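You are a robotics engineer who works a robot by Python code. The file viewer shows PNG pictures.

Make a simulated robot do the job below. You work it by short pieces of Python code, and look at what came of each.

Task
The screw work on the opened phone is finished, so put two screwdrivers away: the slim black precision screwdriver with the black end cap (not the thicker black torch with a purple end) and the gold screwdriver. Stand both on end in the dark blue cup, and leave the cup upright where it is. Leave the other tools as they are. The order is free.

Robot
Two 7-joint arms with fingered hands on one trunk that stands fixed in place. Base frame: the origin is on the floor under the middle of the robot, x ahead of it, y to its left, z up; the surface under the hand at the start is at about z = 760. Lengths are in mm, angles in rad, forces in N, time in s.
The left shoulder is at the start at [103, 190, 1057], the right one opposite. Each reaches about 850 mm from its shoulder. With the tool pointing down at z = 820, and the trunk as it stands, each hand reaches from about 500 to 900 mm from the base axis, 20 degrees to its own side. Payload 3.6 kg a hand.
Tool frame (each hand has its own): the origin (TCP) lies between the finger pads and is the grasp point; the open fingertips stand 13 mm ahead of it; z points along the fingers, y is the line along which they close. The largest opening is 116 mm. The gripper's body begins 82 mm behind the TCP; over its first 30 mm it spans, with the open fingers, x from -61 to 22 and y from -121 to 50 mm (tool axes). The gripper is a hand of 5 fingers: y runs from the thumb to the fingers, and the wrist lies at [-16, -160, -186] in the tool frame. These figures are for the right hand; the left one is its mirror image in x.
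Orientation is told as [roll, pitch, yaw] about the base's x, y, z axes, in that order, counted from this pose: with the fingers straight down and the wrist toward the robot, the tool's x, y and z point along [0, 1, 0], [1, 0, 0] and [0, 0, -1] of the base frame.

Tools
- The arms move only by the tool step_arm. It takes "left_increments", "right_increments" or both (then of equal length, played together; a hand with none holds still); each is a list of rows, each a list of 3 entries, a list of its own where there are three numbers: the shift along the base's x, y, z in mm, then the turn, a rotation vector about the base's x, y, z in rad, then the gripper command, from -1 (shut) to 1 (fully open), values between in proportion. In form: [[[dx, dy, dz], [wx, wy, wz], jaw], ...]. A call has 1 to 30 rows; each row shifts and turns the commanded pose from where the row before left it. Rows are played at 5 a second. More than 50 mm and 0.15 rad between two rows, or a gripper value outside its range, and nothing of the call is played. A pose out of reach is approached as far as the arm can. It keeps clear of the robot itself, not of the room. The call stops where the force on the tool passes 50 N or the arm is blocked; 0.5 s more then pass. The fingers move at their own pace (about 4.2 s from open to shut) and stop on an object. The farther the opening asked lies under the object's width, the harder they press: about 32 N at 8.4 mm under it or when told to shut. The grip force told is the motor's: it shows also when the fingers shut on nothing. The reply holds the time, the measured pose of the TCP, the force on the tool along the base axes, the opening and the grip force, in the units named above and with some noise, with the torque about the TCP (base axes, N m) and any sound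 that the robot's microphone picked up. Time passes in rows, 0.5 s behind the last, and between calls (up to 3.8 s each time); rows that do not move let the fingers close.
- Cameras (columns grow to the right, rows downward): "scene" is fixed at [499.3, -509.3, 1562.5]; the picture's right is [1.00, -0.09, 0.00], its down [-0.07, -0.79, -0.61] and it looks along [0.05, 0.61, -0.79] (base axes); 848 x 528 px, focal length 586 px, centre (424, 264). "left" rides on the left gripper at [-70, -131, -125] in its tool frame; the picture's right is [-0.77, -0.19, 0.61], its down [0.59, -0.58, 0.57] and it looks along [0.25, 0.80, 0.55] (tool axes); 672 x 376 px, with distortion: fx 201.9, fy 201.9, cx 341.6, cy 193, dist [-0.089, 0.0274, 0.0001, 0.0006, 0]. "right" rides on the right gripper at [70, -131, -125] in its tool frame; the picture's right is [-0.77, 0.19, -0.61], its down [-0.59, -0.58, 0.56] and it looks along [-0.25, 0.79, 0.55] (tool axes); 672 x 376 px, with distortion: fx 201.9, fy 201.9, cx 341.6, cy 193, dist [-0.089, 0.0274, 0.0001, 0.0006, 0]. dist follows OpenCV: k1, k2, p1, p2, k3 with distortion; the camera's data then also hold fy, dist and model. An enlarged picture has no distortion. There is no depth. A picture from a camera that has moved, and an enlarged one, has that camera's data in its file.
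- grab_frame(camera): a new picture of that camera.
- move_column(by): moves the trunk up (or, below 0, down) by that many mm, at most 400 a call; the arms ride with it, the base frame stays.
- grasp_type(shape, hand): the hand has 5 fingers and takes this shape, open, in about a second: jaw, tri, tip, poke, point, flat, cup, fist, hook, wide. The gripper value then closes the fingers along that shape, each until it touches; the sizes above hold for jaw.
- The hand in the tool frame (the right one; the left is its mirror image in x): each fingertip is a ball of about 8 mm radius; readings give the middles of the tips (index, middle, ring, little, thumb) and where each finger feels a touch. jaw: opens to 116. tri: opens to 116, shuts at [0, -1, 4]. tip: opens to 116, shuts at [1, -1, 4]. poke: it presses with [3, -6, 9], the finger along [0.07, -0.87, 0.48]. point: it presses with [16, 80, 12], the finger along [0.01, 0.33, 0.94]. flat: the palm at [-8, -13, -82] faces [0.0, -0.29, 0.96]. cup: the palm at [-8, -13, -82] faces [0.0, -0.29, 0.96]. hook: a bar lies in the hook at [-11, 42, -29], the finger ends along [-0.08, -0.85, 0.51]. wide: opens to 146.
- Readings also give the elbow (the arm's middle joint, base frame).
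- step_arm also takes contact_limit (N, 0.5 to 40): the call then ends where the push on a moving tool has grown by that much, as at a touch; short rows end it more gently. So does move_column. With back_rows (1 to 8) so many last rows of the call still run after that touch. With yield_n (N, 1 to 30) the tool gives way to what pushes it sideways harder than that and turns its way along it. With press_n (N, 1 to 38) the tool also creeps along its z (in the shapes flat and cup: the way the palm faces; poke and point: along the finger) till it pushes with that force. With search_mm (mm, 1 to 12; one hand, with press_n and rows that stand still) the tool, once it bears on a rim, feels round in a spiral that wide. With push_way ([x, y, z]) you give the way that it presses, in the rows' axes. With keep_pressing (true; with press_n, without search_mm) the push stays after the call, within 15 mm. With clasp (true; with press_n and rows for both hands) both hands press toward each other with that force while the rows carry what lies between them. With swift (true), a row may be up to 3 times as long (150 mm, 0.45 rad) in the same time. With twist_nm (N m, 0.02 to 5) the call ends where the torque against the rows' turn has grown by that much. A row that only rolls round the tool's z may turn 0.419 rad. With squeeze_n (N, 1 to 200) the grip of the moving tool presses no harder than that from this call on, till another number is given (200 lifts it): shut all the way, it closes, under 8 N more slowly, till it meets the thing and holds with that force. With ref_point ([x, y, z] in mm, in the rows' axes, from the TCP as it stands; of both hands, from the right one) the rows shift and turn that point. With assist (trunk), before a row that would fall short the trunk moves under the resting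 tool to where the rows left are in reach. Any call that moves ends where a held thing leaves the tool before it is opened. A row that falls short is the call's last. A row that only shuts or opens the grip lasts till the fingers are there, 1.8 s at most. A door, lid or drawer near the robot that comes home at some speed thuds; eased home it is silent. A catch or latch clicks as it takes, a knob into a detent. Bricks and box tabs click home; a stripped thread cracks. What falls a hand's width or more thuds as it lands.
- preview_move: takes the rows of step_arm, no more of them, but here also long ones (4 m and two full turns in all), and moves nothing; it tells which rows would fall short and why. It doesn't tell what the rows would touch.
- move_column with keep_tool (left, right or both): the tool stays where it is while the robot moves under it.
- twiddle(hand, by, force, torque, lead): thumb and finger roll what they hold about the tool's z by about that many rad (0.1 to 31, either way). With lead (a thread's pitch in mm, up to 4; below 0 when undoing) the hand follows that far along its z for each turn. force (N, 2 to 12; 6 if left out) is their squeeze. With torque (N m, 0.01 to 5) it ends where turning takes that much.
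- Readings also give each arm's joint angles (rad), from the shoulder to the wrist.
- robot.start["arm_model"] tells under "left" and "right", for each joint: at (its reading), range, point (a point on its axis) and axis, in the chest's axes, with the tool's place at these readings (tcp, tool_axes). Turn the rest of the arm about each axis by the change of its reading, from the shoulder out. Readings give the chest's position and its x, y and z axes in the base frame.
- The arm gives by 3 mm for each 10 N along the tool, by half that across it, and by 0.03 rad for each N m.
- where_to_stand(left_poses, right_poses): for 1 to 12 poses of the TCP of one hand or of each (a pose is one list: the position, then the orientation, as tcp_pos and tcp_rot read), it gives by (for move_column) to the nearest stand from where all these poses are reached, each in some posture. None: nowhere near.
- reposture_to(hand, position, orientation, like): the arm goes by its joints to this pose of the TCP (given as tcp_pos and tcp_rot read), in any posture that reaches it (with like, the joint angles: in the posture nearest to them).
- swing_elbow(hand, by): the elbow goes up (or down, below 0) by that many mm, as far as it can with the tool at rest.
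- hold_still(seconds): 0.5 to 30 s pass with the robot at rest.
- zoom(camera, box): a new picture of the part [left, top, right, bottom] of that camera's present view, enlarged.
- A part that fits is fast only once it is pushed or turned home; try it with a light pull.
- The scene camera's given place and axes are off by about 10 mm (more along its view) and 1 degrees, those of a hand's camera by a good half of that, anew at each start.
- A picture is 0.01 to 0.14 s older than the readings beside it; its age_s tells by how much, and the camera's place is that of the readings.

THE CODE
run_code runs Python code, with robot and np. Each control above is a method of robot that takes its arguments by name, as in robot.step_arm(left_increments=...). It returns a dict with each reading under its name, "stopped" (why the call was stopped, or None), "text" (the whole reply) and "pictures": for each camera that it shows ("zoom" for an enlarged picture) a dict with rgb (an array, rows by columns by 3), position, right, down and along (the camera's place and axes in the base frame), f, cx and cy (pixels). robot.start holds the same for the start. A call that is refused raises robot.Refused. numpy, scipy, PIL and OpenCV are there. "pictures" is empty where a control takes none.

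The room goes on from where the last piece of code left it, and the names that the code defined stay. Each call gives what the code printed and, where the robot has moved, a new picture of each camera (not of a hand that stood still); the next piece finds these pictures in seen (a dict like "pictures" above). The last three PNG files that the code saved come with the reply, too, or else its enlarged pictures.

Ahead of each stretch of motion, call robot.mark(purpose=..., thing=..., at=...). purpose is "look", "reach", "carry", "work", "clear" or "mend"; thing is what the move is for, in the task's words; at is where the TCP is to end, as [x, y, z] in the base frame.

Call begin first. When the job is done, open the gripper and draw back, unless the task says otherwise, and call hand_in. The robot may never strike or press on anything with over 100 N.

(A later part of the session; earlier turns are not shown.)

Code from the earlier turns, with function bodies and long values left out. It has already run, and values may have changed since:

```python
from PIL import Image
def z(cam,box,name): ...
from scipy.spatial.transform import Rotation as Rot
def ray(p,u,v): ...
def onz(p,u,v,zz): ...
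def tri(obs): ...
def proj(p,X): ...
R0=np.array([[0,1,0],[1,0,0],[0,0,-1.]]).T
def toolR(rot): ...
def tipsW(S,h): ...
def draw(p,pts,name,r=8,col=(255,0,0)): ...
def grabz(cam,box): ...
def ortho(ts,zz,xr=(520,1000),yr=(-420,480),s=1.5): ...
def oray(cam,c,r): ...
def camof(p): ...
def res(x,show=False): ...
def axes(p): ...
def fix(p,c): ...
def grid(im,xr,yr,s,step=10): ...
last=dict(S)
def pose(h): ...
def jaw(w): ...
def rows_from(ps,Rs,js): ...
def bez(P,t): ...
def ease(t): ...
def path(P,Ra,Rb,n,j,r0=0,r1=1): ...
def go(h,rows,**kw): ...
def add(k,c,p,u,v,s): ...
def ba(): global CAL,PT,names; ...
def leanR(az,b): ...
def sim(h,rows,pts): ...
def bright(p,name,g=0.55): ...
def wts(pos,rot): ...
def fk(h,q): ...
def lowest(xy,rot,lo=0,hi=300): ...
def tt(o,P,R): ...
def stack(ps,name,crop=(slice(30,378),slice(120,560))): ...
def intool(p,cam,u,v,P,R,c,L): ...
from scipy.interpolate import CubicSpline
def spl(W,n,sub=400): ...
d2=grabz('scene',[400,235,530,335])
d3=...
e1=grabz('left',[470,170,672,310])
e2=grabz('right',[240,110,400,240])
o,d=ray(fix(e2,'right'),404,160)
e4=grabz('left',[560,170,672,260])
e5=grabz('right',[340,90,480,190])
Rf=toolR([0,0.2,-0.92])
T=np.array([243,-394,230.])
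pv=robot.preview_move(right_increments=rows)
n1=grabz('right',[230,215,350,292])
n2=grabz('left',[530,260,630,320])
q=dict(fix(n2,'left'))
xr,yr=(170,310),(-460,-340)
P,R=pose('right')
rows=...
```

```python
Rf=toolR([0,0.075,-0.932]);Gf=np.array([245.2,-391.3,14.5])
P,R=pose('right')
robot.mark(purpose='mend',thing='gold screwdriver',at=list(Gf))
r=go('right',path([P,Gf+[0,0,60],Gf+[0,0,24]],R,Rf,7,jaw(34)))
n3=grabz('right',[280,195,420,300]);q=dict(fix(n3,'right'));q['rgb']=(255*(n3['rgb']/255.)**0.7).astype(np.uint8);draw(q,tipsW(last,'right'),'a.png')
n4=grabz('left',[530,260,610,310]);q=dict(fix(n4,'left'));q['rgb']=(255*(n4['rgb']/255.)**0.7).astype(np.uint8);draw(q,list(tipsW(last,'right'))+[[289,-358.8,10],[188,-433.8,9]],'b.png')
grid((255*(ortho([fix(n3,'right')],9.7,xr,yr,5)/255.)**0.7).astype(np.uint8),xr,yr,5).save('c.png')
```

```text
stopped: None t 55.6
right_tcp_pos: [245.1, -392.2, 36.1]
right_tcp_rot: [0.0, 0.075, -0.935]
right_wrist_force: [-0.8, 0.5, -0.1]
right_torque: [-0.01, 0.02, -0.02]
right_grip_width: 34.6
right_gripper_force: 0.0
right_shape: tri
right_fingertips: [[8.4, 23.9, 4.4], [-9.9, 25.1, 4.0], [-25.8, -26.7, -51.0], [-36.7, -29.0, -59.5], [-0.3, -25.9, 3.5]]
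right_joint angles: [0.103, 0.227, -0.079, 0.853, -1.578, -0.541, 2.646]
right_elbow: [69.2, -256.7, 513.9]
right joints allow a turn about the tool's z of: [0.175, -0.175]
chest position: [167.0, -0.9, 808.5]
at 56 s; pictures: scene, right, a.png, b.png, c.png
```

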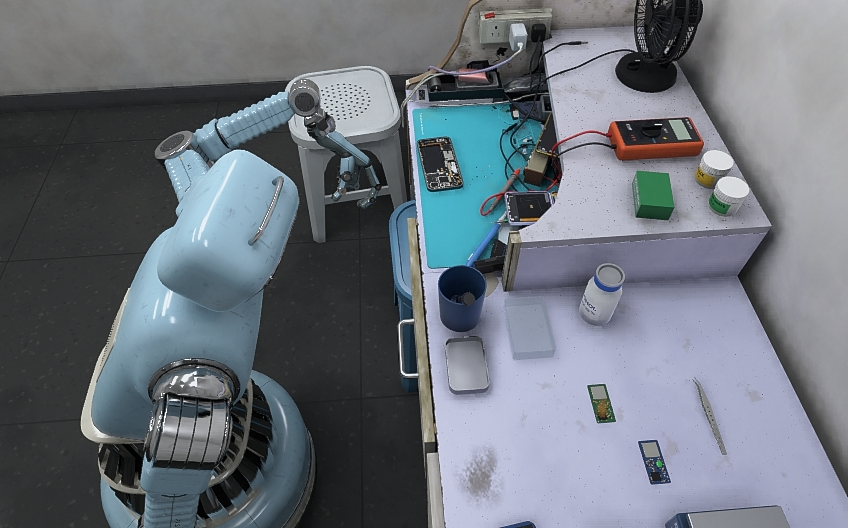

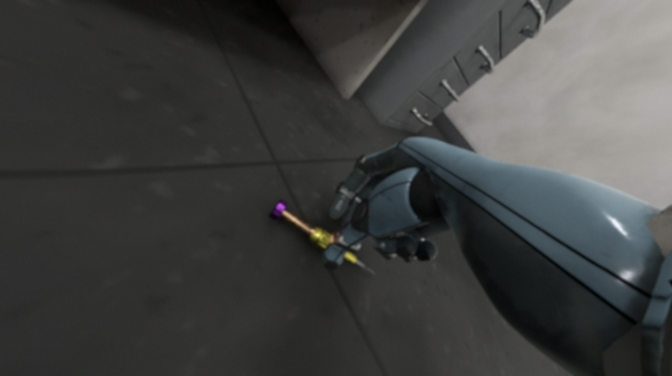

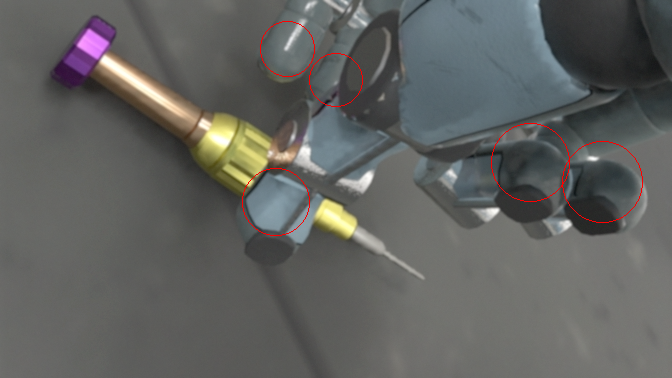

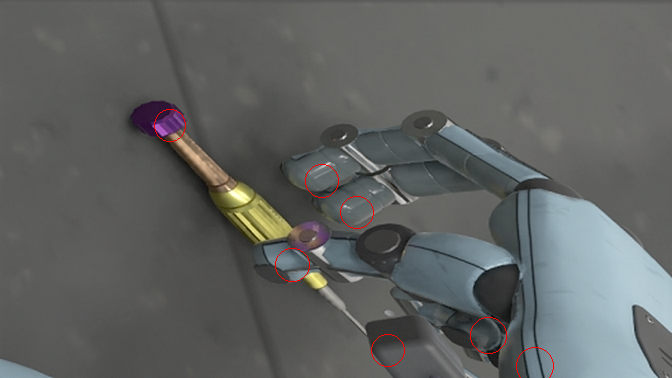

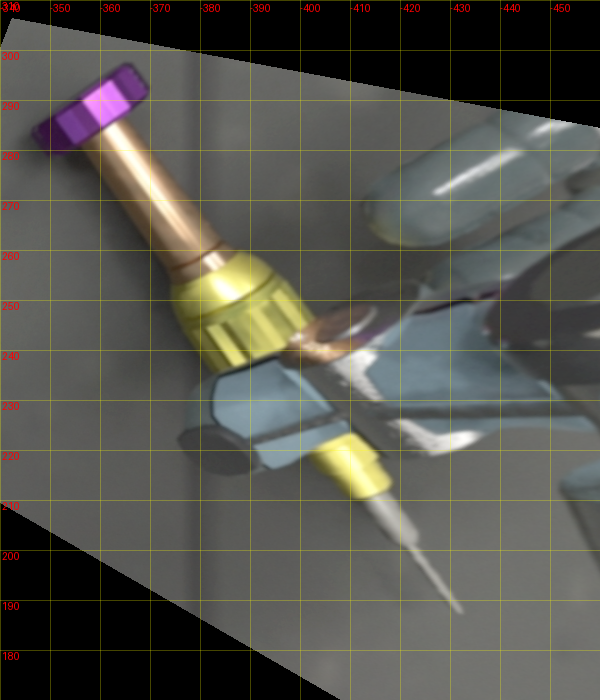

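```python
P,R=pose('right');Gf=np.array([244.6,-390.6,14.2])
rows=path([P,Gf],R,R,7,jaw(34))
pv=robot.preview_move(right_increments=rows);print(pv['text'])
if pv['text'].startswith('every row'):
    robot.mark(purpose='mend',thing='gold screwdriver',at=list(Gf))
    r=go('right',rows,contact_limit=2.5)
    RB=[275,185,425,300]
    n3=grabz('right',RB);bright(n3,'a.png',0.7)
    n4=grabz('left',[530,262,600,310]);bright(n4,'b.png',0.7)
```

```text
every row is in reach
right fingertips at the last pose, as now bent (base frame): [[264.0, -404.0, 9.0], [250.0, -416.0, 10.0], [208.0, -387.0, 69.0], [199.0, -393.0, 78.0], [227.0, -370.0, 14.0]]
stopped: None t 57.5
right_tcp_pos: [243.0, -392.1, 15.4]
right_tcp_rot: [-0.001, 0.078, -0.934]
right_wrist_force: [0.5, -0.5, 1.1]
right_torque: [0.03, -0.01, -0.01]
right_grip_width: 34.6
right_gripper_force: 0.1
right_shape: tri
right_fingertips: [[8.4, 23.9, 4.4], [-9.9, 25.1, 4.0], [-25.8, -26.7, -51.0], [-36.7, -29.0, -59.5], [-0.3, -25.9, 3.5]]
right_joint angles: [0.223, 0.241, -0.171, 0.609, -1.681, -0.595, 2.878]
right_elbow: [108.6, -259.1, 499.5]
right joints allow a turn about the tool's z of: [1.047, 0.0]
chest position: [167.0, -0.9, 808.5]
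at 57 s; pictures: scene, right, a.png, b.png
```

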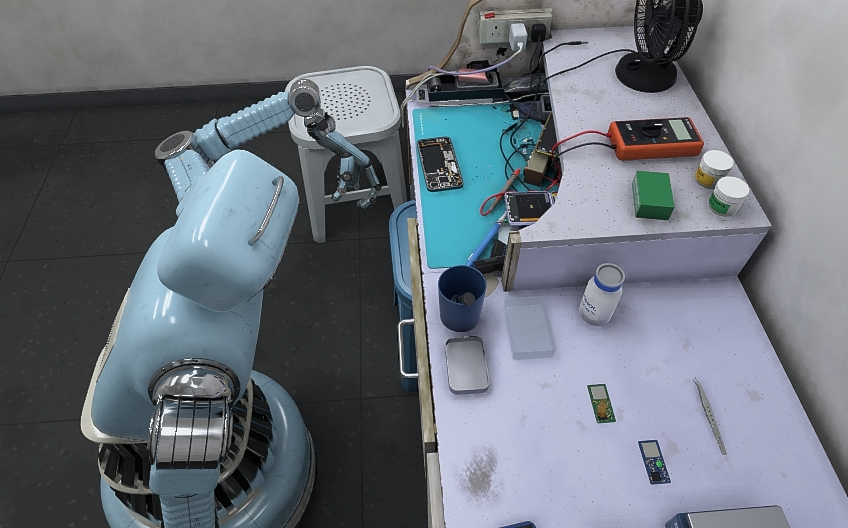

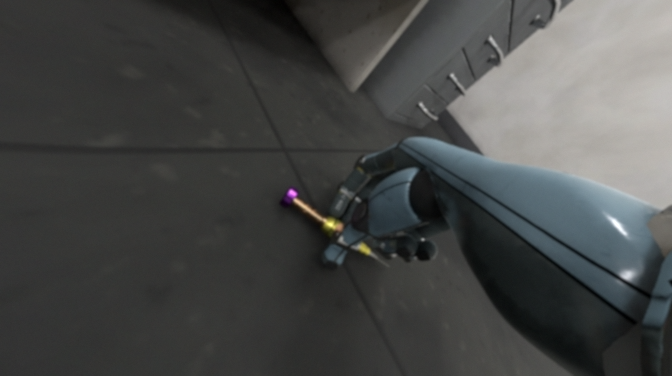

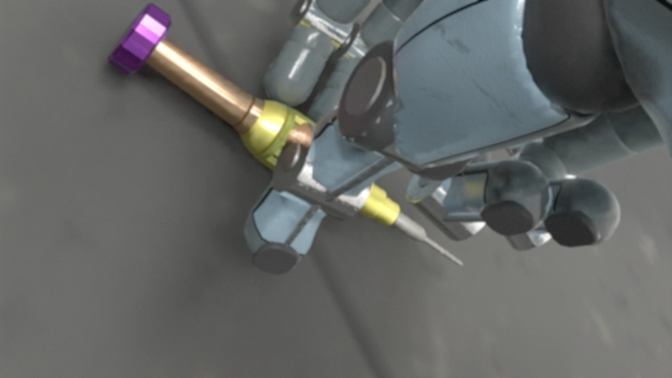

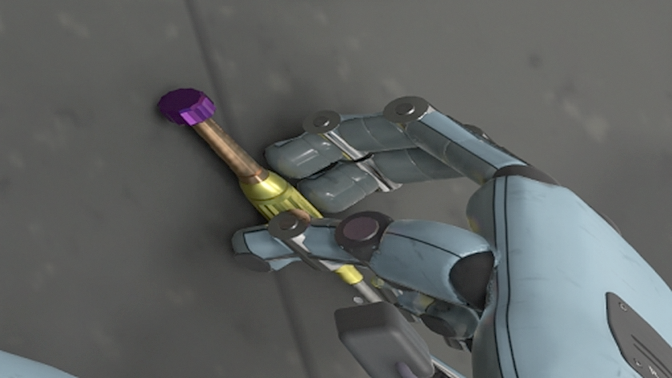

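```python
robot.mark(purpose='mend',thing='gold screwdriver',at=[244.6,-390.8,26])
r=go('right',[[[1.4,1.1,-1.3],[0,0,0],jaw(28)],[[0,0,0],[0,0,0],-1],[[0,0,0],[0,0,0],-1]],squeeze_n=10)
n5=grabz('right',RB)
if last['right_gripper_force']>6 and last['right_grip_width']>12:
    r=go('right',[[[0,0,4],[0,0,0],-1]]*3)
n6=grabz('right',RB)
Image.fromarray((255*(np.vstack([n5['rgb'],n6['rgb']])/255.)**0.7).astype(np.uint8)).save('a.png')
n4=grabz('left',[530,262,600,310]);bright(n4,'b.png',0.7)
```

```text
stopped: None t 59.5
right_tcp_pos: [244.8, -389.5, 14.3]
right_tcp_rot: [-0.001, 0.078, -0.934]
right_wrist_force: [-0.5, 0.8, 0.2]
right_mean force: [0.15, 0.08, 0.28]
right_torque: [0.03, 0.0, 0.05]
right_grip_width: 10.9
right_gripper_force: 9.7
right_shape: tri
right_fingertips: [[10.6, 12.3, 3.8], [-9.0, 12.1, 4.7], [-26.6, -27.5, -59.6], [-38.7, -28.5, -68.0], [-0.3, -15.7, 4.7]]
right_touch: [[7.5, 7.1, 3.7], [-9.7, 6.5, 3.6], -, -, [-0.4, -10.0, 4.3]]
right_joint angles: [0.23, 0.237, -0.173, 0.599, -1.681, -0.597, 2.88]
right_elbow: [108.0, -257.1, 501.8]
right joints allow a turn about the tool's z of: [1.047, 0.0]
chest position: [167.0, -0.9, 808.5]
at 59 s; pictures: scene, right, a.png, b.png
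```

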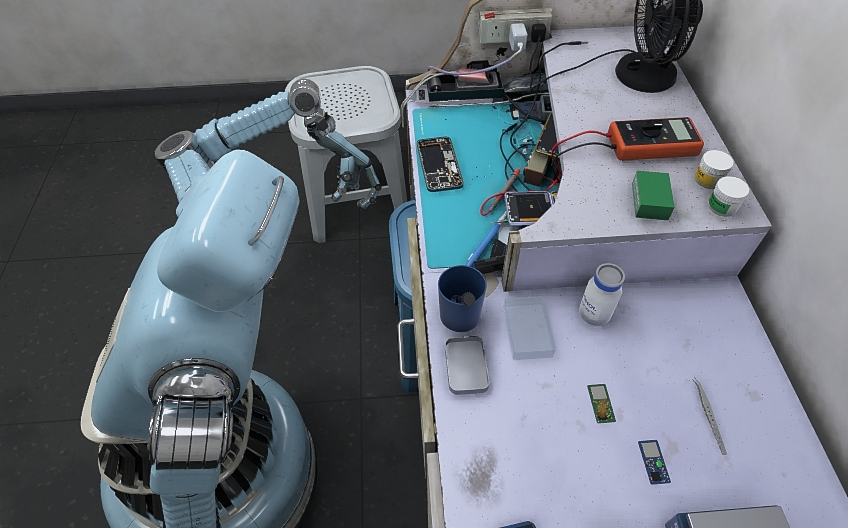

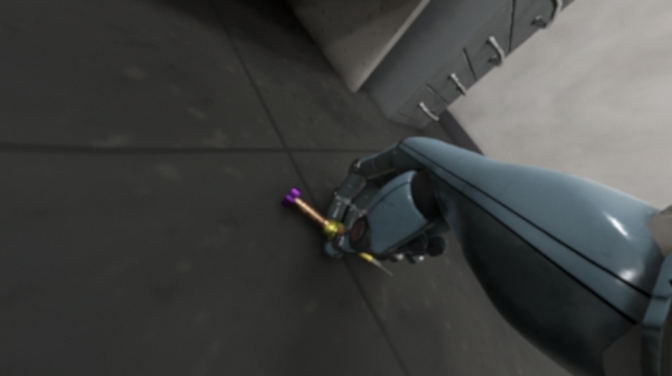

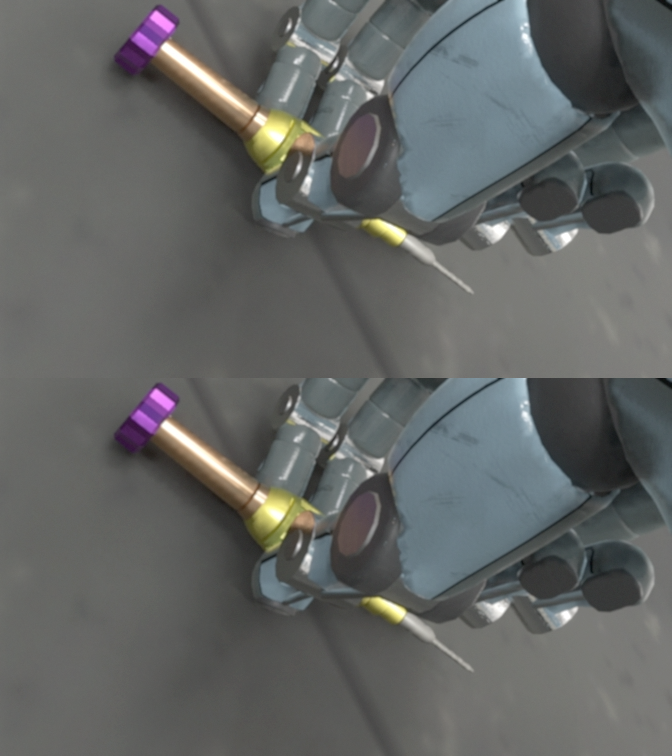

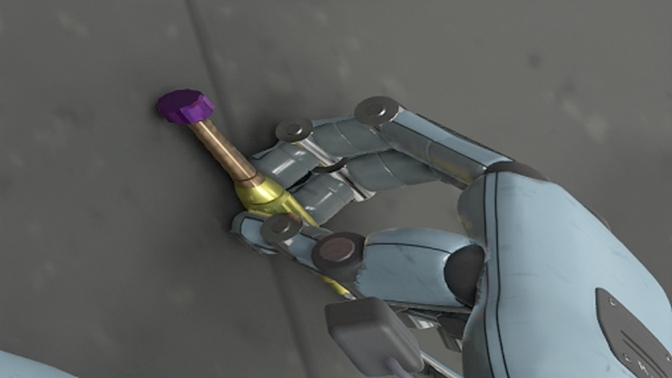

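```python
robot.mark(purpose='mend',thing='gold screwdriver',at=[244.8,-389.5,29])
r=go('right',[[[0,0,d],[0,0,0],-1] for d in (3,4,4,4)])
n6=grabz('right',RB)
Image.fromarray((255*(np.vstack([n5['rgb'],n6['rgb']])/255.)**0.7).astype(np.uint8)).save('a.png')
n4=grabz('left',[530,262,600,310]);bright(n4,'b.png',0.7)
```

```text
stopped: None t 60.6
right_tcp_pos: [244.2, -389.2, 29.6]
right_tcp_rot: [-0.002, 0.078, -0.934]
right_wrist_force: [-0.1, -0.7, 0.3]
right_torque: [0.01, -0.01, 0.02]
right_grip_width: 10.8
right_gripper_force: 10.1
right_shape: tri
right_fingertips: [[10.6, 12.3, 3.8], [-9.0, 12.1, 4.7], [-25.5, -25.1, -64.9], [-38.0, -26.6, -72.3], [-0.3, -16.3, 2.8]]
right_touch: [[7.9, 6.5, 4.4], [-9.8, 6.6, 4.3], -, -, [0.1, -10.1, 3.8]]
right_joint angles: [0.134, 0.229, -0.103, 0.796, -1.597, -0.559, 2.693]
right_elbow: [77.8, -257.6, 506.7]
right joints allow a turn about the tool's z of: [0.175, -0.175]
chest position: [166.9, -0.9, 808.6]
at 61 s; pictures: scene, right, a.png, b.png
```

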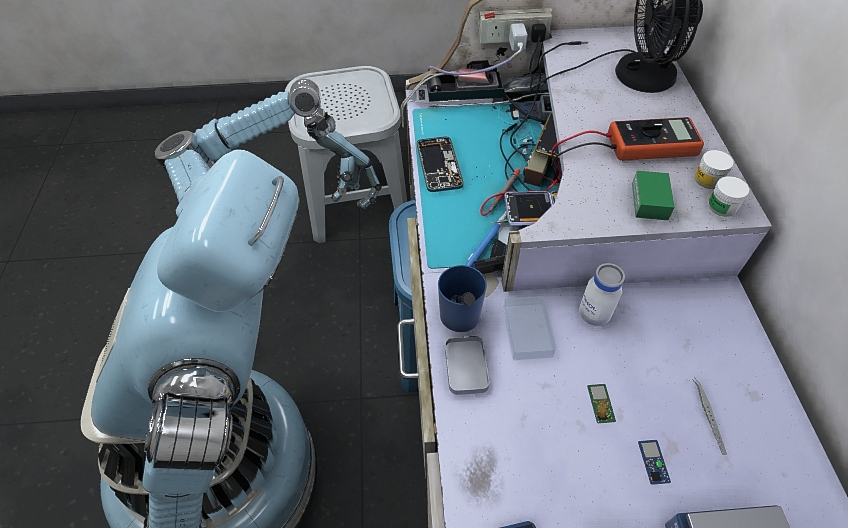

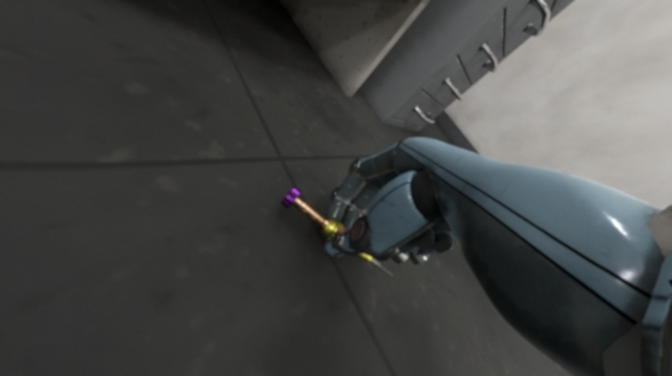

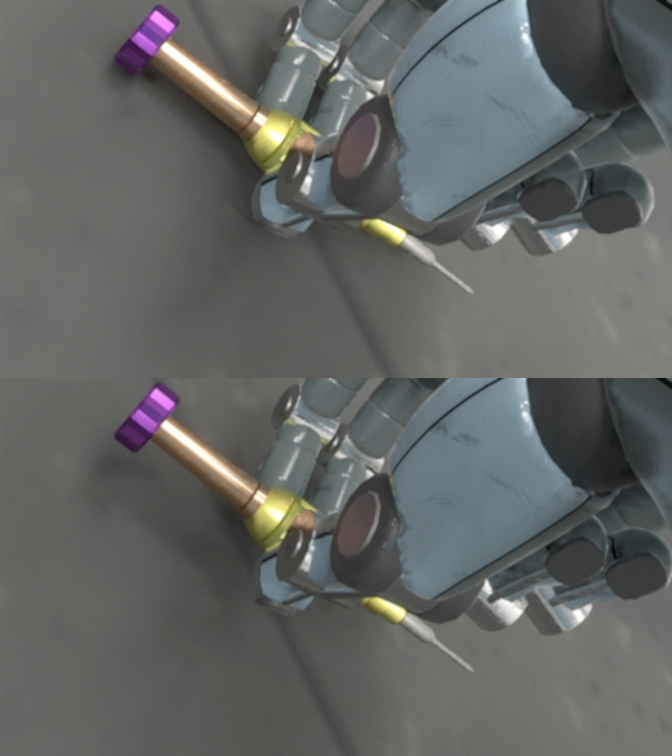

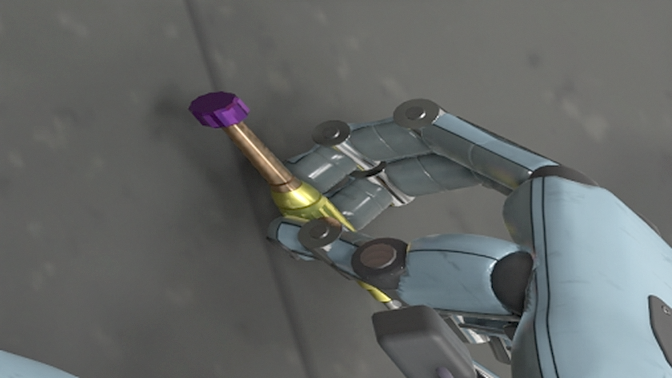

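```python
Pl=np.array([578.6,2.2,874.6]);Rl=toolR([-1.431,0.187,0.493])
o,d=ray(fix(d2,'scene'),377,110);o=Rl.T@(o-Pl);d=Rl.T@d
for xx in (14,17,20): print('ring PIP',o+d*(xx-o[0])/d[0])
print('cup',onz(fix(d3,'scene'),408,235,847.4))
P,R=pose('right')
def onplane(p,cam,u,v,P,R,zt):
    o,d=ray(fix(p,cam),u,v);o=R.T@(o-P);d=R.T@d;return o+d*(zt-o[2])/d[2]
qc=onplane(n6,'right',147,39,P,R,4.3);qt=onplane(n6,'right',473,293,P,R,6);print(qc,qt,np.linalg.norm(qc-qt))
def chain(pts,k=4):
    pts=np.array(pts,float);return np.vstack([a+(b-a)*t for a,b in zip(pts[:-1],pts[1:]) for t in np.linspace(0,1,k)])
HC=np.vstack([chain([[10,12,4,8.5],[10,29,-8,10.5],[11,42,-36,11.5],[12,5,-66,14]]),chain([[-9,12,5,8.5],[-10,30,-7,10.5],[-10,48,-35,11.5],[-10,10,-65,14]]),
 chain([[0,-19,9,7],[0,-16,3,9],[0,-20,-17,12],[0,-32,-47,16],[0,-50,-90,24]]),chain([[-25,-25,-65,9],[-25,-26,-41,11],[-27,3,-30,11.5],[-28,5,-70,13]]),
 chain([[-38,-27,-72,9],[-37,-28,-50,10],[-42,-5,-40,11],[-47,-5,-78,14],[-42,-60,-120,19]])])
HO=np.vstack([chain([[9,24,4,8.5],[10,39,-11,10.5],[11,47,-42,11.5]]),chain([[-10,25,4,8.5],[-10,40,-10,10.5],[-10,53,-40,11.5]]),
 chain([[0,-29,9,7],[0,-26,3,9],[0,-28,-17,12],[0,-37,-47,16]]),chain([[-26,-27,-51,9],[-26,-17,-33,11],[-27,14,-29,11.5]]),chain([[-37,-29,-60,9],[-38,-21,-41,10],[-42,4,-38,11]])])
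CUP=onz(fix(d3,'scene'),408,235,847.4)[:2]
bt=np.array([582.6,-53,870.3]);bd=np.array([576.06,-24.95,828.46])-bt;bd/=np.linalg.norm(bd)
BK=np.array([[*(bt+bd*s),r] for s,r in [(6,11.7)]+[(s,5.5) for s in range(14,52,4)]+[(s,7.7) for s in range(56,94,4)]+[(s,2.5) for s in range(100,121,4)]])
gd=(qt-qc)/np.linalg.norm(qt-qc)
GD=np.array([[*(qc+gd*s),r] for s,r in [(0,10.7)]+[(s,4.5) for s in range(8,40,6)]+[(s,9.5) for s in range(46,75,5)]+[(82,6),(88,4.5),(94,4),(100,2),(106,2),(113,1),(120,1),(125.7,1)]])
def W_(Sx,p,R): return np.c_[Sx[:,:3]@R.T+p,Sx[:,3]]
def dsph(A,B): return (np.linalg.norm(A[:,None,:3]-B[None,:,:3],axis=2)-A[:,None,3]-B[None,:,3]).min()
def dcup(A):
    rr=np.linalg.norm(A[:,:2]-CUP,axis=1);return (np.hypot(np.maximum(np.abs(rr-35)-1.5,0),np.maximum(A[:,2]-847.4,0))-A[:,3]).min()
def dbox(A,lo,hi): return (np.linalg.norm(np.maximum(np.maximum(np.array(lo)-A[:,:3],A[:,:3]-np.array(hi)),0),axis=1)-A[:,3]).min()
def clr(p,R):
    h=W_(np.vstack([HC,HO]),p,R);g=W_(GD,p,R)
    return dict(hb=dsph(h,BK),hc=dcup(h),hp=dbox(h,[655,27,760],[1000,50,890]),gb=dsph(g,BK),gc=dcup(g))
out=[]
for psi in (-1.5,-1.3,-1.1,-0.9,-0.5,0.6,0.9):
    best=None
    for b,az in [(0,0)]+[(bb,a) for bb in (0.15,0.3) for a in (0,0.5,1.0,1.57,2.2)]:
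        Rr=leanR(az,b)@toolR([np.pi/2,0,psi])
        for dx in range(-18,22,4):
            for dy in range(-6,24,4):
                p=np.r_[CUP+[dx,dy],920.];t=p+Rr@qt
                line=np.c_[np.tile(t[:2],(15,1)),np.linspace(770,845,15),np.full(15,2)]
                if dsph(line,BK)<4 or np.linalg.norm(t[:2]-CUP)>26 or min(clr(p,Rr).values())<4: continue
                lo,hi=860,920
                while hi-lo>1.5:
                    p[2]=(lo+hi)/2
                    if min(clr(p,Rr).values())<4: lo=p[2]
                    else: hi=p[2]
                p[2]=hi;t=p+Rr@qt
                if best is None or t[2]<best[0][2]: best=(t,p.copy(),b,az,{k:round(v,1) for k,v in clr(p,Rr).items()})
    print(psi,best)
```

```text
ring PIP [ 14.     12.122 -27.661]
ring PIP [ 17.     14.133 -29.202]
ring PIP [ 20.     16.144 -30.743]
cup [578.612 -11.89  847.4  ]
[53.179  3.472  4.3  ] [-76.405  -4.295   6.   ] 129.82846986758796
-1.5 (array([553.924, -16.446, 796.179]), array([560.612,  -1.89 , 871.25 ]), 0.3, 1.0, {'hb': np.float64(5.7), 'hc': np.float64(4.1), 'hp': np.float64(80.8), 'gb': np.float64(7.7), 'gc': np.float64(7.9)})
-1.3 (array([552.868, -11.422, 802.652]), array([560.612,   2.11 , 877.812]), 0.3, 1.0, {'hb': np.float64(4.1), 'hc': np.float64(6.1), 'hp': np.float64(83.1), 'gb': np.float64(10.2), 'gc': np.float64(7.3)})
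-1.1 (array([555.635,  -2.617, 808.273]), array([564.612,  10.11 , 883.438]), 0.3, 1.0, {'hb': np.float64(4.3), 'hc': np.float64(6.2), 'hp': np.float64(73.3), 'gb': np.float64(10.4), 'gc': np.float64(5.8)})
-0.9 (array([554.272,  -6.061, 814.919]), array([564.612,   6.11 , 890.   ]), 0.3, 1.0, {'hb': np.float64(4.2), 'hc': np.float64(8.3), 'hp': np.float64(71.0), 'gb': np.float64(12.8), 'gc': np.float64(7.9)})
-0.5 (array([555.383,  -5.779, 817.203]), array([568.612,   6.11 , 891.875]), 0.3, 1.0, {'hb': np.float64(4.1), 'hc': np.float64(4.9), 'hp': np.float64(59.7), 'gb': np.float64(12.9), 'gc': np.float64(9.1)})
0.6 (array([603.129, -17.839, 819.885]), array([596.612,  -1.89 , 894.688]), 0.3, 2.2, {'hb': np.float64(4.1), 'hc': np.float64(15.4), 'hp': np.float64(13.1), 'gb': np.float64(19.1), 'gc': np.float64(8.0)})
0.9 (array([589.225, -28.12 , 807.526]), array([596.612,  -5.89 , 880.625]), 0.3, 1.57, {'hb': np.float64(6.2), 'hc': np.float64(4.5), 'hp': np.float64(5.3), 'gb': np.float64(6.0), 'gc': np.float64(14.1)})
at 61 s; pictures: none, as the robot has not moved
```

```python
def eul(R): return Rot.from_matrix(R@R0.T).as_euler('xyz')
for psi,p in ((-1.3,[561,2,878]),(-1.1,[565,10,883]),(-0.9,[565,6,890]),(-0.5,[569,6,892])):
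    Rr=leanR(1.0,0.3)@toolR([np.pi/2,0,psi]);print(psi,wts(p,eul(Rr)),p+Rr@[-16,-160,-186])
P,R=pose('right');T=np.array([330,-390,400.])
def ease(t): return 0.25*t+0.75*(3*t*t-2*t**3)
rows=path([P,P+[0,0,150],T],R,toolR([0.1,0.0,-0.8]),16,-1)
pv=robot.preview_move(right_increments=rows);print(pv['text'])
if pv['text'].startswith('every row'):
    robot.mark(purpose='carry',thing='gold screwdriver',at=[330,-390,648])
    r=go('right',rows)
    if r['stopped'] is None:
        r=robot.move_column(by=248);last.update(r);print(r['text'])
    n7=grabz('right',RB)
    Image.fromarray((255*(np.vstack([n6['rgb'],n7['rgb']])/255.)**0.7).astype(np.uint8)).save('a.png')
```

```text
-1.3 0.0 [337.198 103.642 872.2  ]
-1.1 0.0 [326.031  67.244 891.292]
-0.9 100.0 [320.288  16.405 911.443]
-0.5 200.0 [341.609 -77.103 934.888]
every row is in reach
right fingertips at the last pose, as now bent (base frame): [[346.0, -392.0, 397.0], [332.0, -405.0, 395.0], [289.0, -394.0, 462.0], [279.0, -402.0, 468.0], [319.0, -379.0, 397.0]]
stopped: None t 64.2
right_tcp_pos: [330.4, -388.6, 399.2]
right_tcp_rot: [0.097, -0.002, -0.803]
right_wrist_force: [0.2, 0.4, -0.8]
right_torque: [0.0, -0.02, -0.01]
right_grip_width: 10.8
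right_gripper_force: 9.6
right_shape: tri
right_fingertips: [[10.6, 12.3, 3.8], [-9.0, 12.1, 4.7], [-25.5, -25.1, -64.9], [-38.0, -26.6, -72.3], [-0.3, -16.3, 2.8]]
right_touch: [[8.1, 7.2, 4.6], [-8.4, 6.8, 4.3], -, -, [0.1, -10.0, 4.0]]
right_joint angles: [-0.581, 0.614, 0.089, 2.492, -0.435, -0.951, 1.58]
right_elbow: [-62.1, -365.1, 699.2]
right joints allow a turn about the tool's z of: [0.0, -5.236]
chest position: [168.3, 0.1, 808.0]
time_s: 67.7
left_tcp_pos: [380.8, 439.2, 827.1]
left_tcp_rot: [-0.601, 0.594, 0.2]
left_wrist_force: [0.1, 0.7, -0.5]
left_torque: [-0.01, 0.03, 0.0]
left_grip_width: 54.2
left_gripper_force: 0.0
left_shape: tri
left_fingertips: [[-9.0, 35.0, 4.6], [9.2, 35.4, 4.8], [25.8, -25.0, -51.2], [36.5, -28.1, -60.6], [-0.4, -35.1, 5.0]]
left_joint angles: [-0.222, 1.154, 0.735, 1.796, 1.627, -1.539, 0.541]
left_elbow: [37.9, 486.1, 950.0]
right_tcp_pos: [331.4, -389.8, 646.9]
right_tcp_rot: [0.099, -0.002, -0.804]
right_wrist_force: [-0.4, 0.5, -0.4]
right_torque: [0.03, 0.02, 0.01]
right_grip_width: 10.8
right_gripper_force: 10.2
right_shape: tri
right_fingertips: [[10.6, 12.3, 3.8], [-9.0, 12.1, 4.7], [-25.5, -25.1, -64.9], [-38.0, -26.6, -72.3], [-0.3, -16.3, 2.8]]
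right_touch: [[8.4, 7.0, 4.3], [-8.6, 6.9, 4.0], -, -, [0.1, -10.7, 4.0]]
right_joint angles: [-0.436, 0.192, 0.237, 2.389, -0.134, -1.086, 0.794]
right_elbow: [-85.9, -252.7, 796.8]
trunk travel left (down, up): [-248.0, 514.0]
chest position: [64.4, -0.3, 1056.9]
chest axes: [[0.9768, 0.0, -0.2143], [0.0, 1.0, -0.0001], [0.2143, 0.0001, 0.9768]]
at 68 s; pictures: scene, right, left, a.png
```

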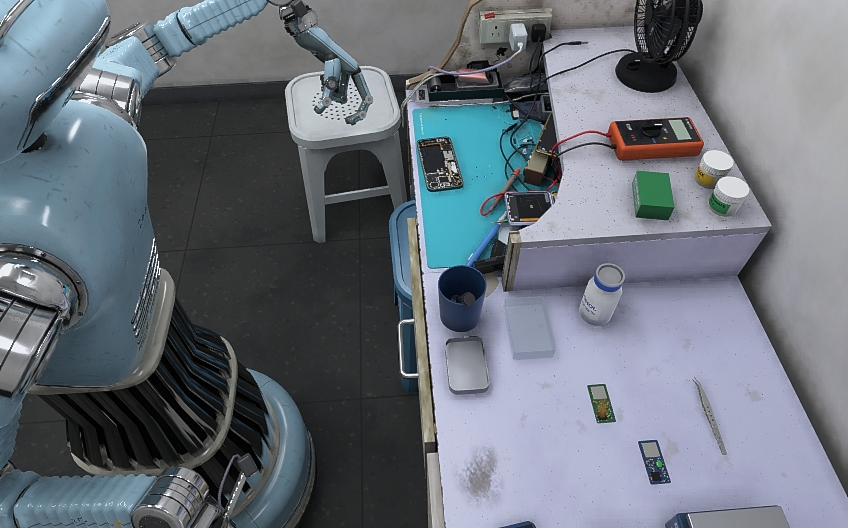

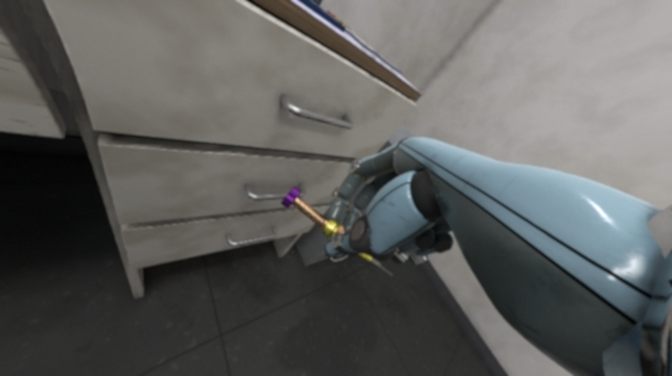

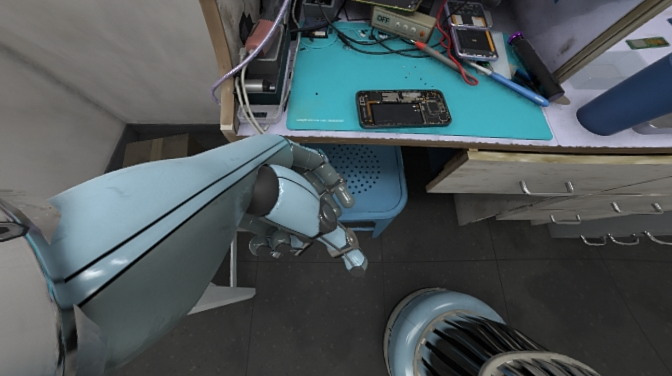

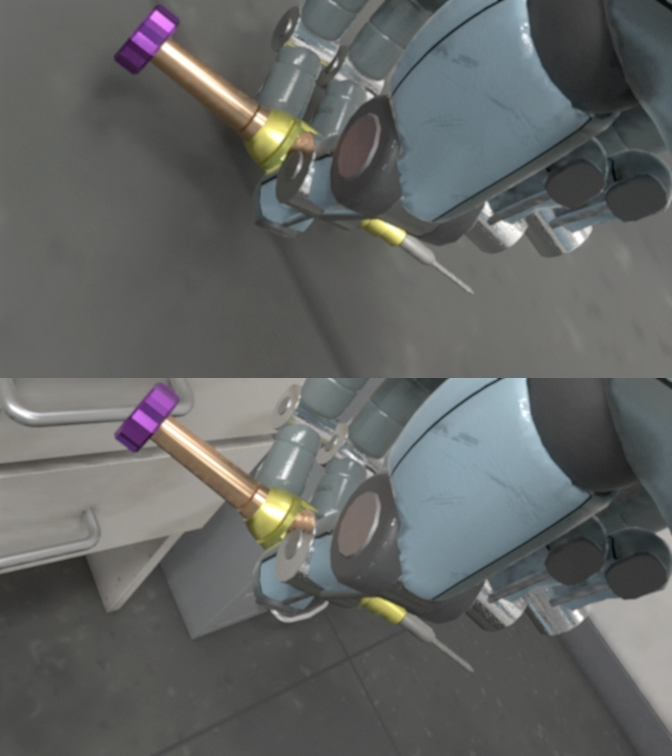

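```python
from scipy.spatial.transform import RotationSpline
qt=np.array([-74,-4.5,5.]);P,R=pose('right')
def track(W,Rw,n):
    W=np.array(W,float);d=np.r_[0,np.cumsum(np.linalg.norm(np.diff(W,axis=0),axis=1)**0.6)];d/=d[-1]
    cs=CubicSpline(d,W,bc_type='natural');rs=RotationSpline(d,Rot.from_matrix(np.array(Rw)))
    ts=[ease(i/n) for i in range(n+1)];return [cs(t) for t in ts],[rs(t).as_matrix() for t in ts]
cands={}
for psi,b,az,pf in ((-1.5,0.3,1.0,[561,0,874]),(-1.4,0.25,0.8,[562,3,877]),(-1.3,0.3,1.0,[561,3,879]),(-1.1,0.3,1.0,[565,10,884])):
    Rr=leanR(az,b)@toolR([np.pi/2,0,psi]);pf=np.array(pf,float);H=pf+[6,-2,0];H[2]=945
    ps,Rs=track([P,[415,-420,790],[545,-330,900],[595,-150,965],H+[8,-25,22],H],[R,toolR([0.55,-0.1,-0.6]),toolR([1.05,-0.1,-0.55]),toolR([1.3,-0.1,-0.9]),Rot.from_rotvec([0,0,0.06]).as_matrix()@Rr,Rr],28)
    rows=rows_from(ps,Rs,[-1]*len(ps));cands[psi]=(rows,pf,Rr,ps,Rs)
    print(psi,{k:round(v,1) for k,v in clr(pf,Rr).items()},pf+Rr@qt,max(np.linalg.norm(r_[0]) for r_ in rows),max(np.linalg.norm(r_[1]) for r_ in rows),min(min(clr(p_,R_).values()) for p_,R_ in zip(ps,Rs)))
    print(robot.preview_move(right_increments=rows+[[list(pf-H),[0,0,0],-1]])['text'].split('\n')[0])
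```

```text
-1.5 {'hb': np.float64(7.1), 'hc': np.float64(4.7), 'hp': np.float64(80.2), 'gb': np.float64(8.4), 'gc': np.float64(8.6)} [553.694 -13.807 801.355] 40.13560158124048 0.1358375987856444 21.196366847335586
every row is in reach
-1.4 {'hb': np.float64(5.6), 'hc': np.float64(4.2), 'hp': np.float64(80.9), 'gb': np.float64(9.1), 'gc': np.float64(7.0)} [553.262  -4.998 803.645] 40.15642352298505 0.10961801354983232 22.84393913881161
every row is in reach
-1.3 {'hb': np.float64(4.8), 'hc': np.float64(6.7), 'hp': np.float64(82.5), 'gb': np.float64(10.0), 'gc': np.float64(7.4)} [552.636  -9.981 806.317] 40.17695966022346 0.10284254705977476 22.764759426147467
every row is in reach
-1.1 {'hb': np.float64(4.4), 'hc': np.float64(6.1), 'hp': np.float64(73.0), 'gb': np.float64(10.3), 'gc': np.float64(6.2)} [555.44   -2.371 811.358] 40.27173621824074 0.10381138545740518 23.643676142247788
every row is in reach
at 68 s; pictures: scene
```

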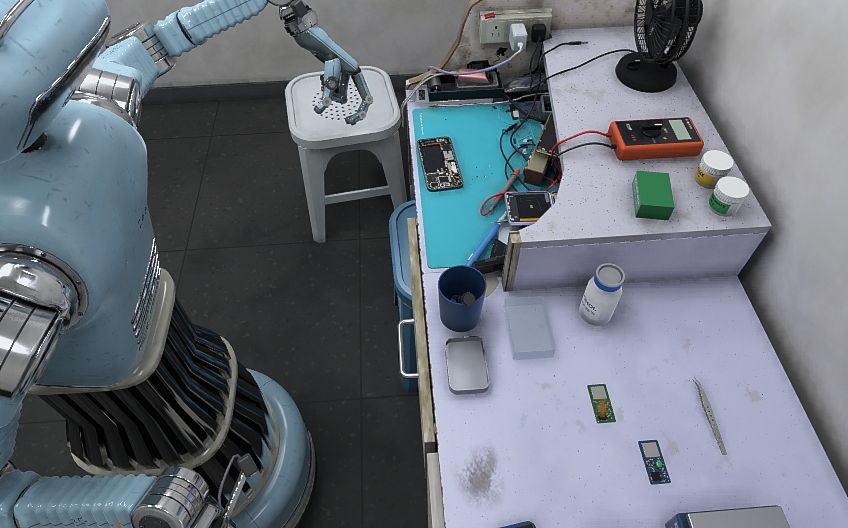

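```python
rows,pf,Rr,ps,Rs=cands[-1.3]
ALL=np.vstack([HC,GD,[[70,-131,-125,35],[-16,-160,-186,60]]])
cb=min(min(dbox(W_(ALL,p_,R_),[500,-750,0],[1100,600,785]),dbox(W_(ALL,p_,R_),[465,-540,655],[520,100,700])) for p_,R_ in zip(ps,Rs));print('bench clearance',cb)
if cb>20:
    robot.mark(purpose='carry',thing='gold screwdriver',at=list(pf))
    r=go('right',rows)
    k1=grabz('right',[270,180,450,330]);Image.fromarray(k1['rgb']).save('a.png')
    k2=grabz('scene',[390,205,530,335]);draw(fix(k2,'scene'),tipsW(last,'right'),'b.png')
    k3=grabz('left',[520,0,672,150]);Image.fromarray(k3['rgb']).save('c.png')
```

```text
bench clearance 27.184176776038377
stopped: None t 73.9
right_tcp_pos: [565.0, 0.5, 945.7]
right_tcp_rot: [1.349, -0.203, -1.275]
right_wrist_force: [0.4, 0.2, 0.0]
right_torque: [0.02, -0.01, 0.0]
right_grip_width: 10.8
right_gripper_force: 9.5
right_shape: tri
right_fingertips: [[10.6, 12.3, 3.8], [-9.0, 12.1, 4.7], [-25.5, -25.1, -64.9], [-38.0, -26.6, -72.3], [-0.3, -16.3, 2.8]]
right_touch: [[8.0, 6.4, 4.0], [-8.3, 7.0, 3.9], -, -, [0.1, -10.3, 4.0]]
right_joint angles: [0.766, -0.021, -0.838, 1.904, -1.265, -1.805, 2.196]
right_elbow: [260.1, -134.6, 793.2]
right joints allow a turn about the tool's z of: [0.524, -4.538]
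chest position: [65.5, 0.6, 1055.2]
at 74 s; pictures: scene, right, a.png, b.png, c.png
```

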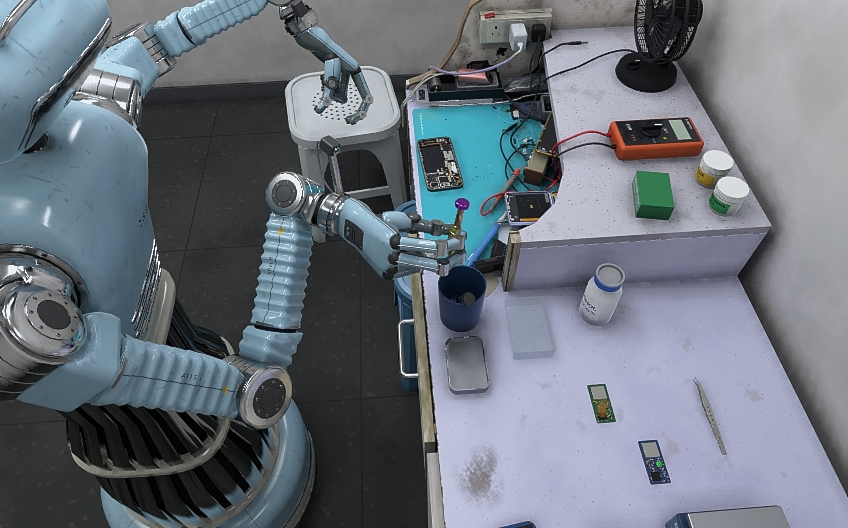

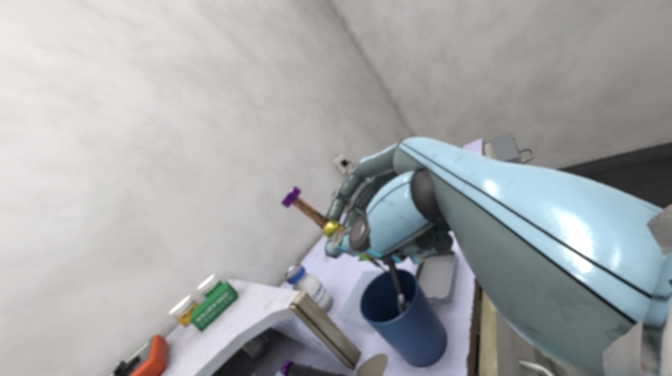

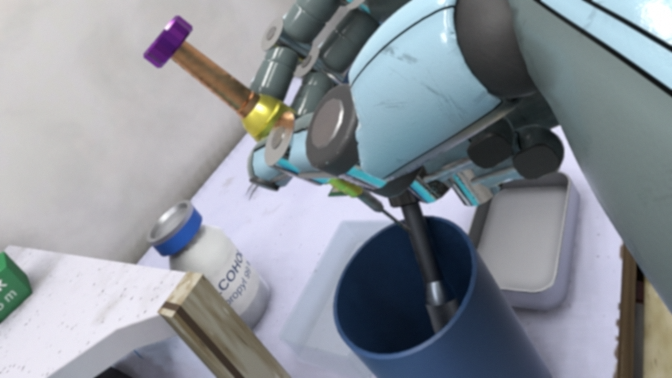

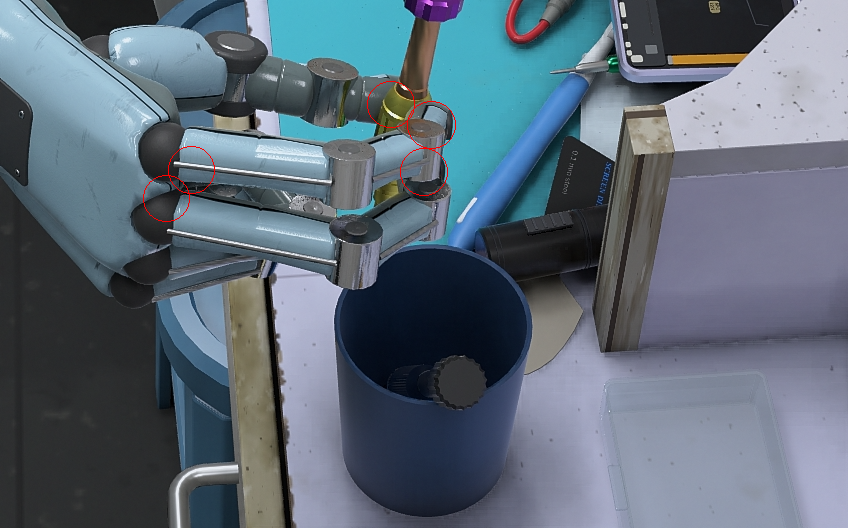

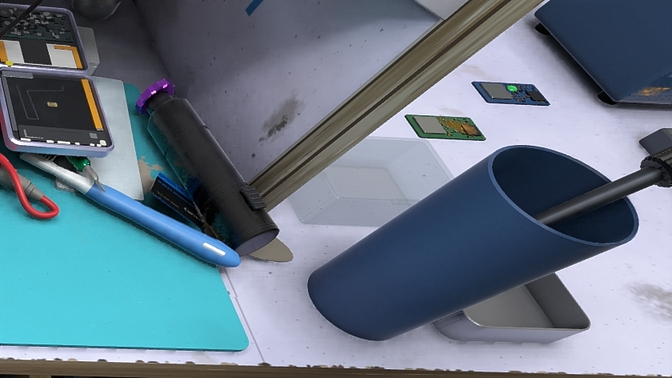

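```python
P,R=pose('right')
def onx(p,cam,u,v,xt):
    o,d=ray(fix(p,cam),u,v);o=R.T@(o-P);d=R.T@d;return o+d*(xt-o[0])/d[0]
pip=onx(k2,'scene',356,229,1);print('middle PIP',pip,'index PIP',onx(k2,'scene',350,152,20),'index DIP',onx(k2,'scene',421,132,20))
print('cap',tt([(fix(k1,'right'),168,41),(fix(k2,'scene'),433,0)],P,R))
HC=np.vstack([HC,chain([[-10,30,-7,10.5],[-10,pip[1],pip[2],11.5]])]);HO=np.vstack([HO,chain([[-10,40,-10,10.5],[-10,pip[1]+4,pip[2]-4,11.5]])])
pf=np.array([562,4.5,881.]);print(clr(pf,R),pf+R@qt)
rows=path([P,[568,3,915],pf],R,R,13,-1)
pv=robot.preview_move(right_increments=rows);print(pv['text'])
if pv['text'].startswith('every row') and min(clr(pf,R).values())>3.5:
    robot.mark(purpose='carry',thing='gold screwdriver',at=list(pf))
    r=go('right',rows,contact_limit=2)
    k4=grabz('right',[270,180,450,330]);Image.fromarray(k4['rgb']).save('a.png')
    k5=grabz('scene',[390,225,530,335]);Image.fromarray(k5['rgb']).save('b.png')
    k6=grabz('left',[560,20,672,140]);Image.fromarray(k6['rgb']).save('c.png')
```

```text
middle PIP [  1.     49.55  -37.668] index PIP [ 20.     33.718 -36.291] index DIP [20.    27.578 -8.478]
cap (array([53.7,  0.2,  2.2]), [1.0, 1.0])
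{'hb': np.float64(5.740654715649704), 'hc': np.float64(7.467748040166917), 'hp': np.float64(81.04998735890949), 'gb': np.float64(9.024059760328544), 'gc': np.float64(8.178316755769325)} [554.116  -8.741 808.31 ]
every row is in reach
right fingertips at the last pose, as now bent (base frame): [[572.0, -3.0, 892.0], [569.0, -8.0, 874.0], [490.0, 7.0, 865.0], [481.0, 3.0, 855.0], [561.0, 20.0, 877.0]]
stopped: None t 77.2
right_tcp_pos: [562.7, 6.1, 882.0]
right_tcp_rot: [1.349, -0.203, -1.275]
right_wrist_force: [-0.2, -0.3, -0.5]
right_torque: [-0.04, 0.01, 0.01]
right_grip_width: 10.8
right_gripper_force: 10.2
right_shape: tri
right_fingertips: [[10.6, 12.3, 3.8], [-9.0, 12.1, 4.7], [-25.5, -25.1, -64.9], [-38.0, -26.6, -72.3], [-0.3, -16.3, 2.8]]
right_touch: [[7.1, 6.5, 4.4], [-9.0, 6.9, 4.7], -, -, [-0.3, -10.4, 4.6]]
right_joint angles: [0.675, 0.002, -0.906, 1.784, -1.285, -1.77, 2.393]
right_elbow: [238.4, -147.7, 775.8]
right joints allow a turn about the tool's z of: [0.524, -4.014]
chest position: [65.6, 0.5, 1055.4]
at 77 s; pictures: scene, right, a.png, b.png, c.png
```

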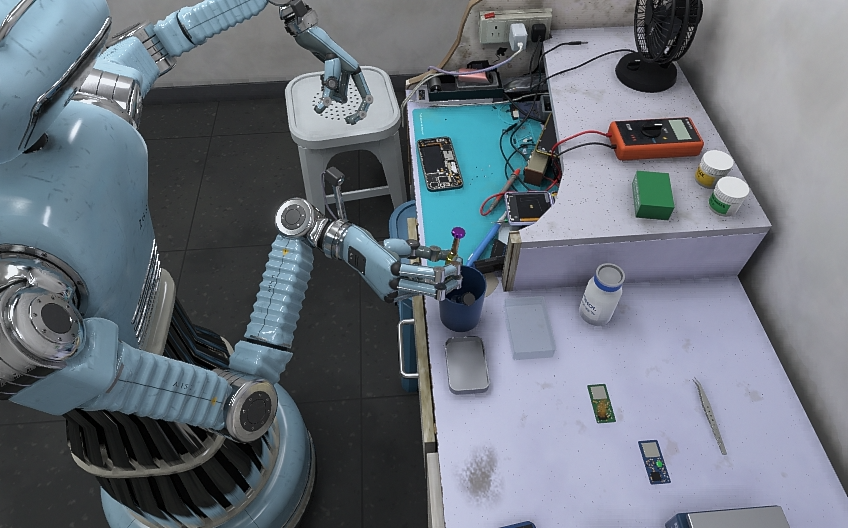

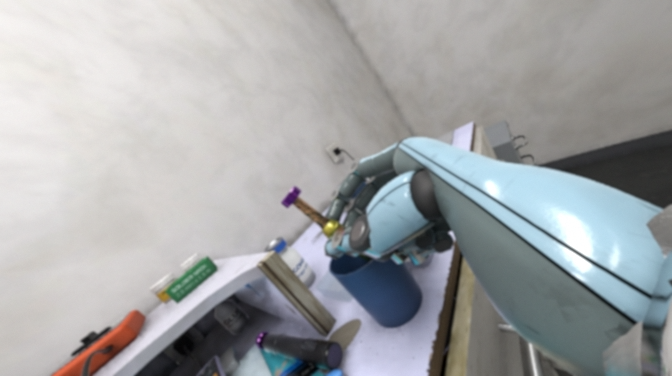

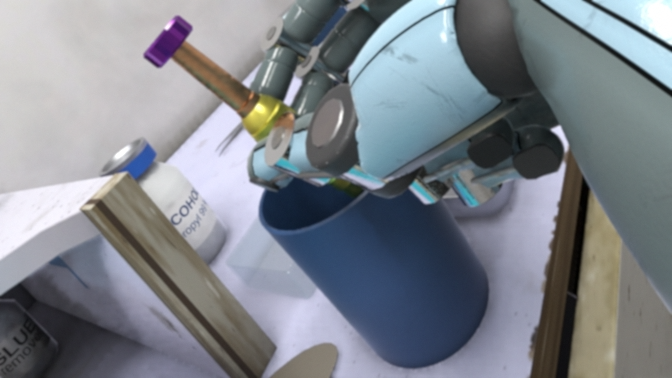

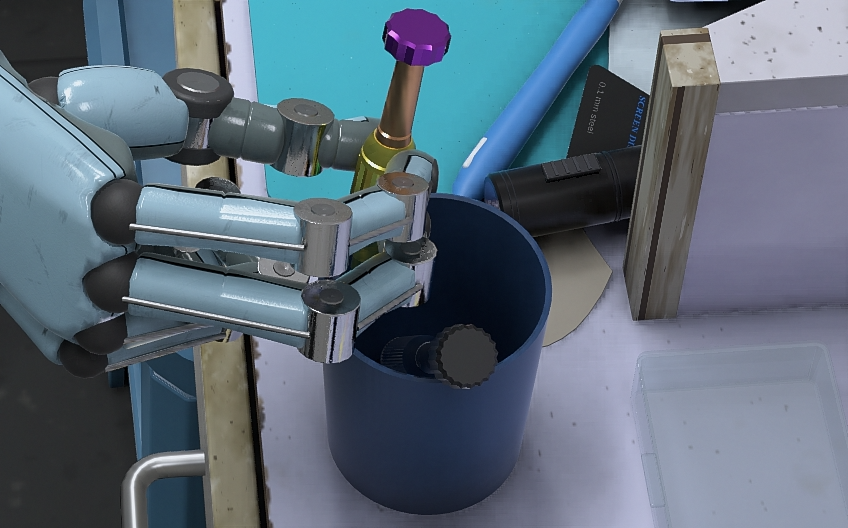

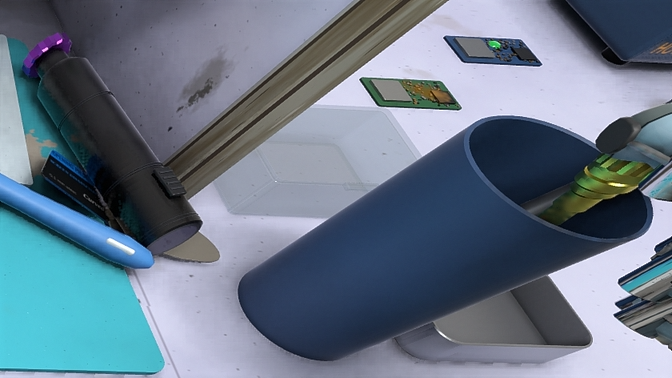

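```python
P,R=pose('right');print(clr(P+[0,-1,-3],R))
robot.mark(purpose='clear',thing='gold screwdriver',at=list(P+[0,-1,-3]))
r=go('right',[[[0,-1,-3],[0,0,0],-1],[[0,0,0],[0,0,0],jaw(33)]])
k4=grabz('right',[270,180,450,330]);Image.fromarray(k4['rgb']).save('a.png')
k5=grabz('scene',[390,225,530,335]);Image.fromarray(k5['rgb']).save('b.png')
k6=grabz('left',[560,20,672,140]);Image.fromarray(k6['rgb']).save('c.png')
```

```text
{'hb': np.float64(4.394504074785825), 'hc': np.float64(5.4404371485952865), 'hp': np.float64(80.16417622545292), 'gb': np.float64(7.882269689453376), 'gc': np.float64(7.828869971445972)}
stopped: None t 79.0
right_tcp_pos: [563.0, 5.3, 878.2]
right_tcp_rot: [1.349, -0.201, -1.275]
right_wrist_force: [0.2, 0.2, -0.3]
right_torque: [0.0, -0.01, -0.03]
right_grip_width: 34.7
right_gripper_force: 0.0
right_shape: tri
right_fingertips: [[8.9, 23.9, 4.0], [-9.1, 24.7, 4.5], [-25.3, -26.4, -51.5], [-37.7, -28.7, -61.3], [0.6, -24.6, 4.0]]
right_joint angles: [0.67, 0.005, -0.906, 1.784, -1.285, -1.768, 2.398]
right_elbow: [237.8, -145.7, 775.2]
right joints allow a turn about the tool's z of: [0.524, -4.014]
chest position: [65.5, 0.6, 1055.4]
at 79 s; pictures: scene, right, a.png, b.png, c.png
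```

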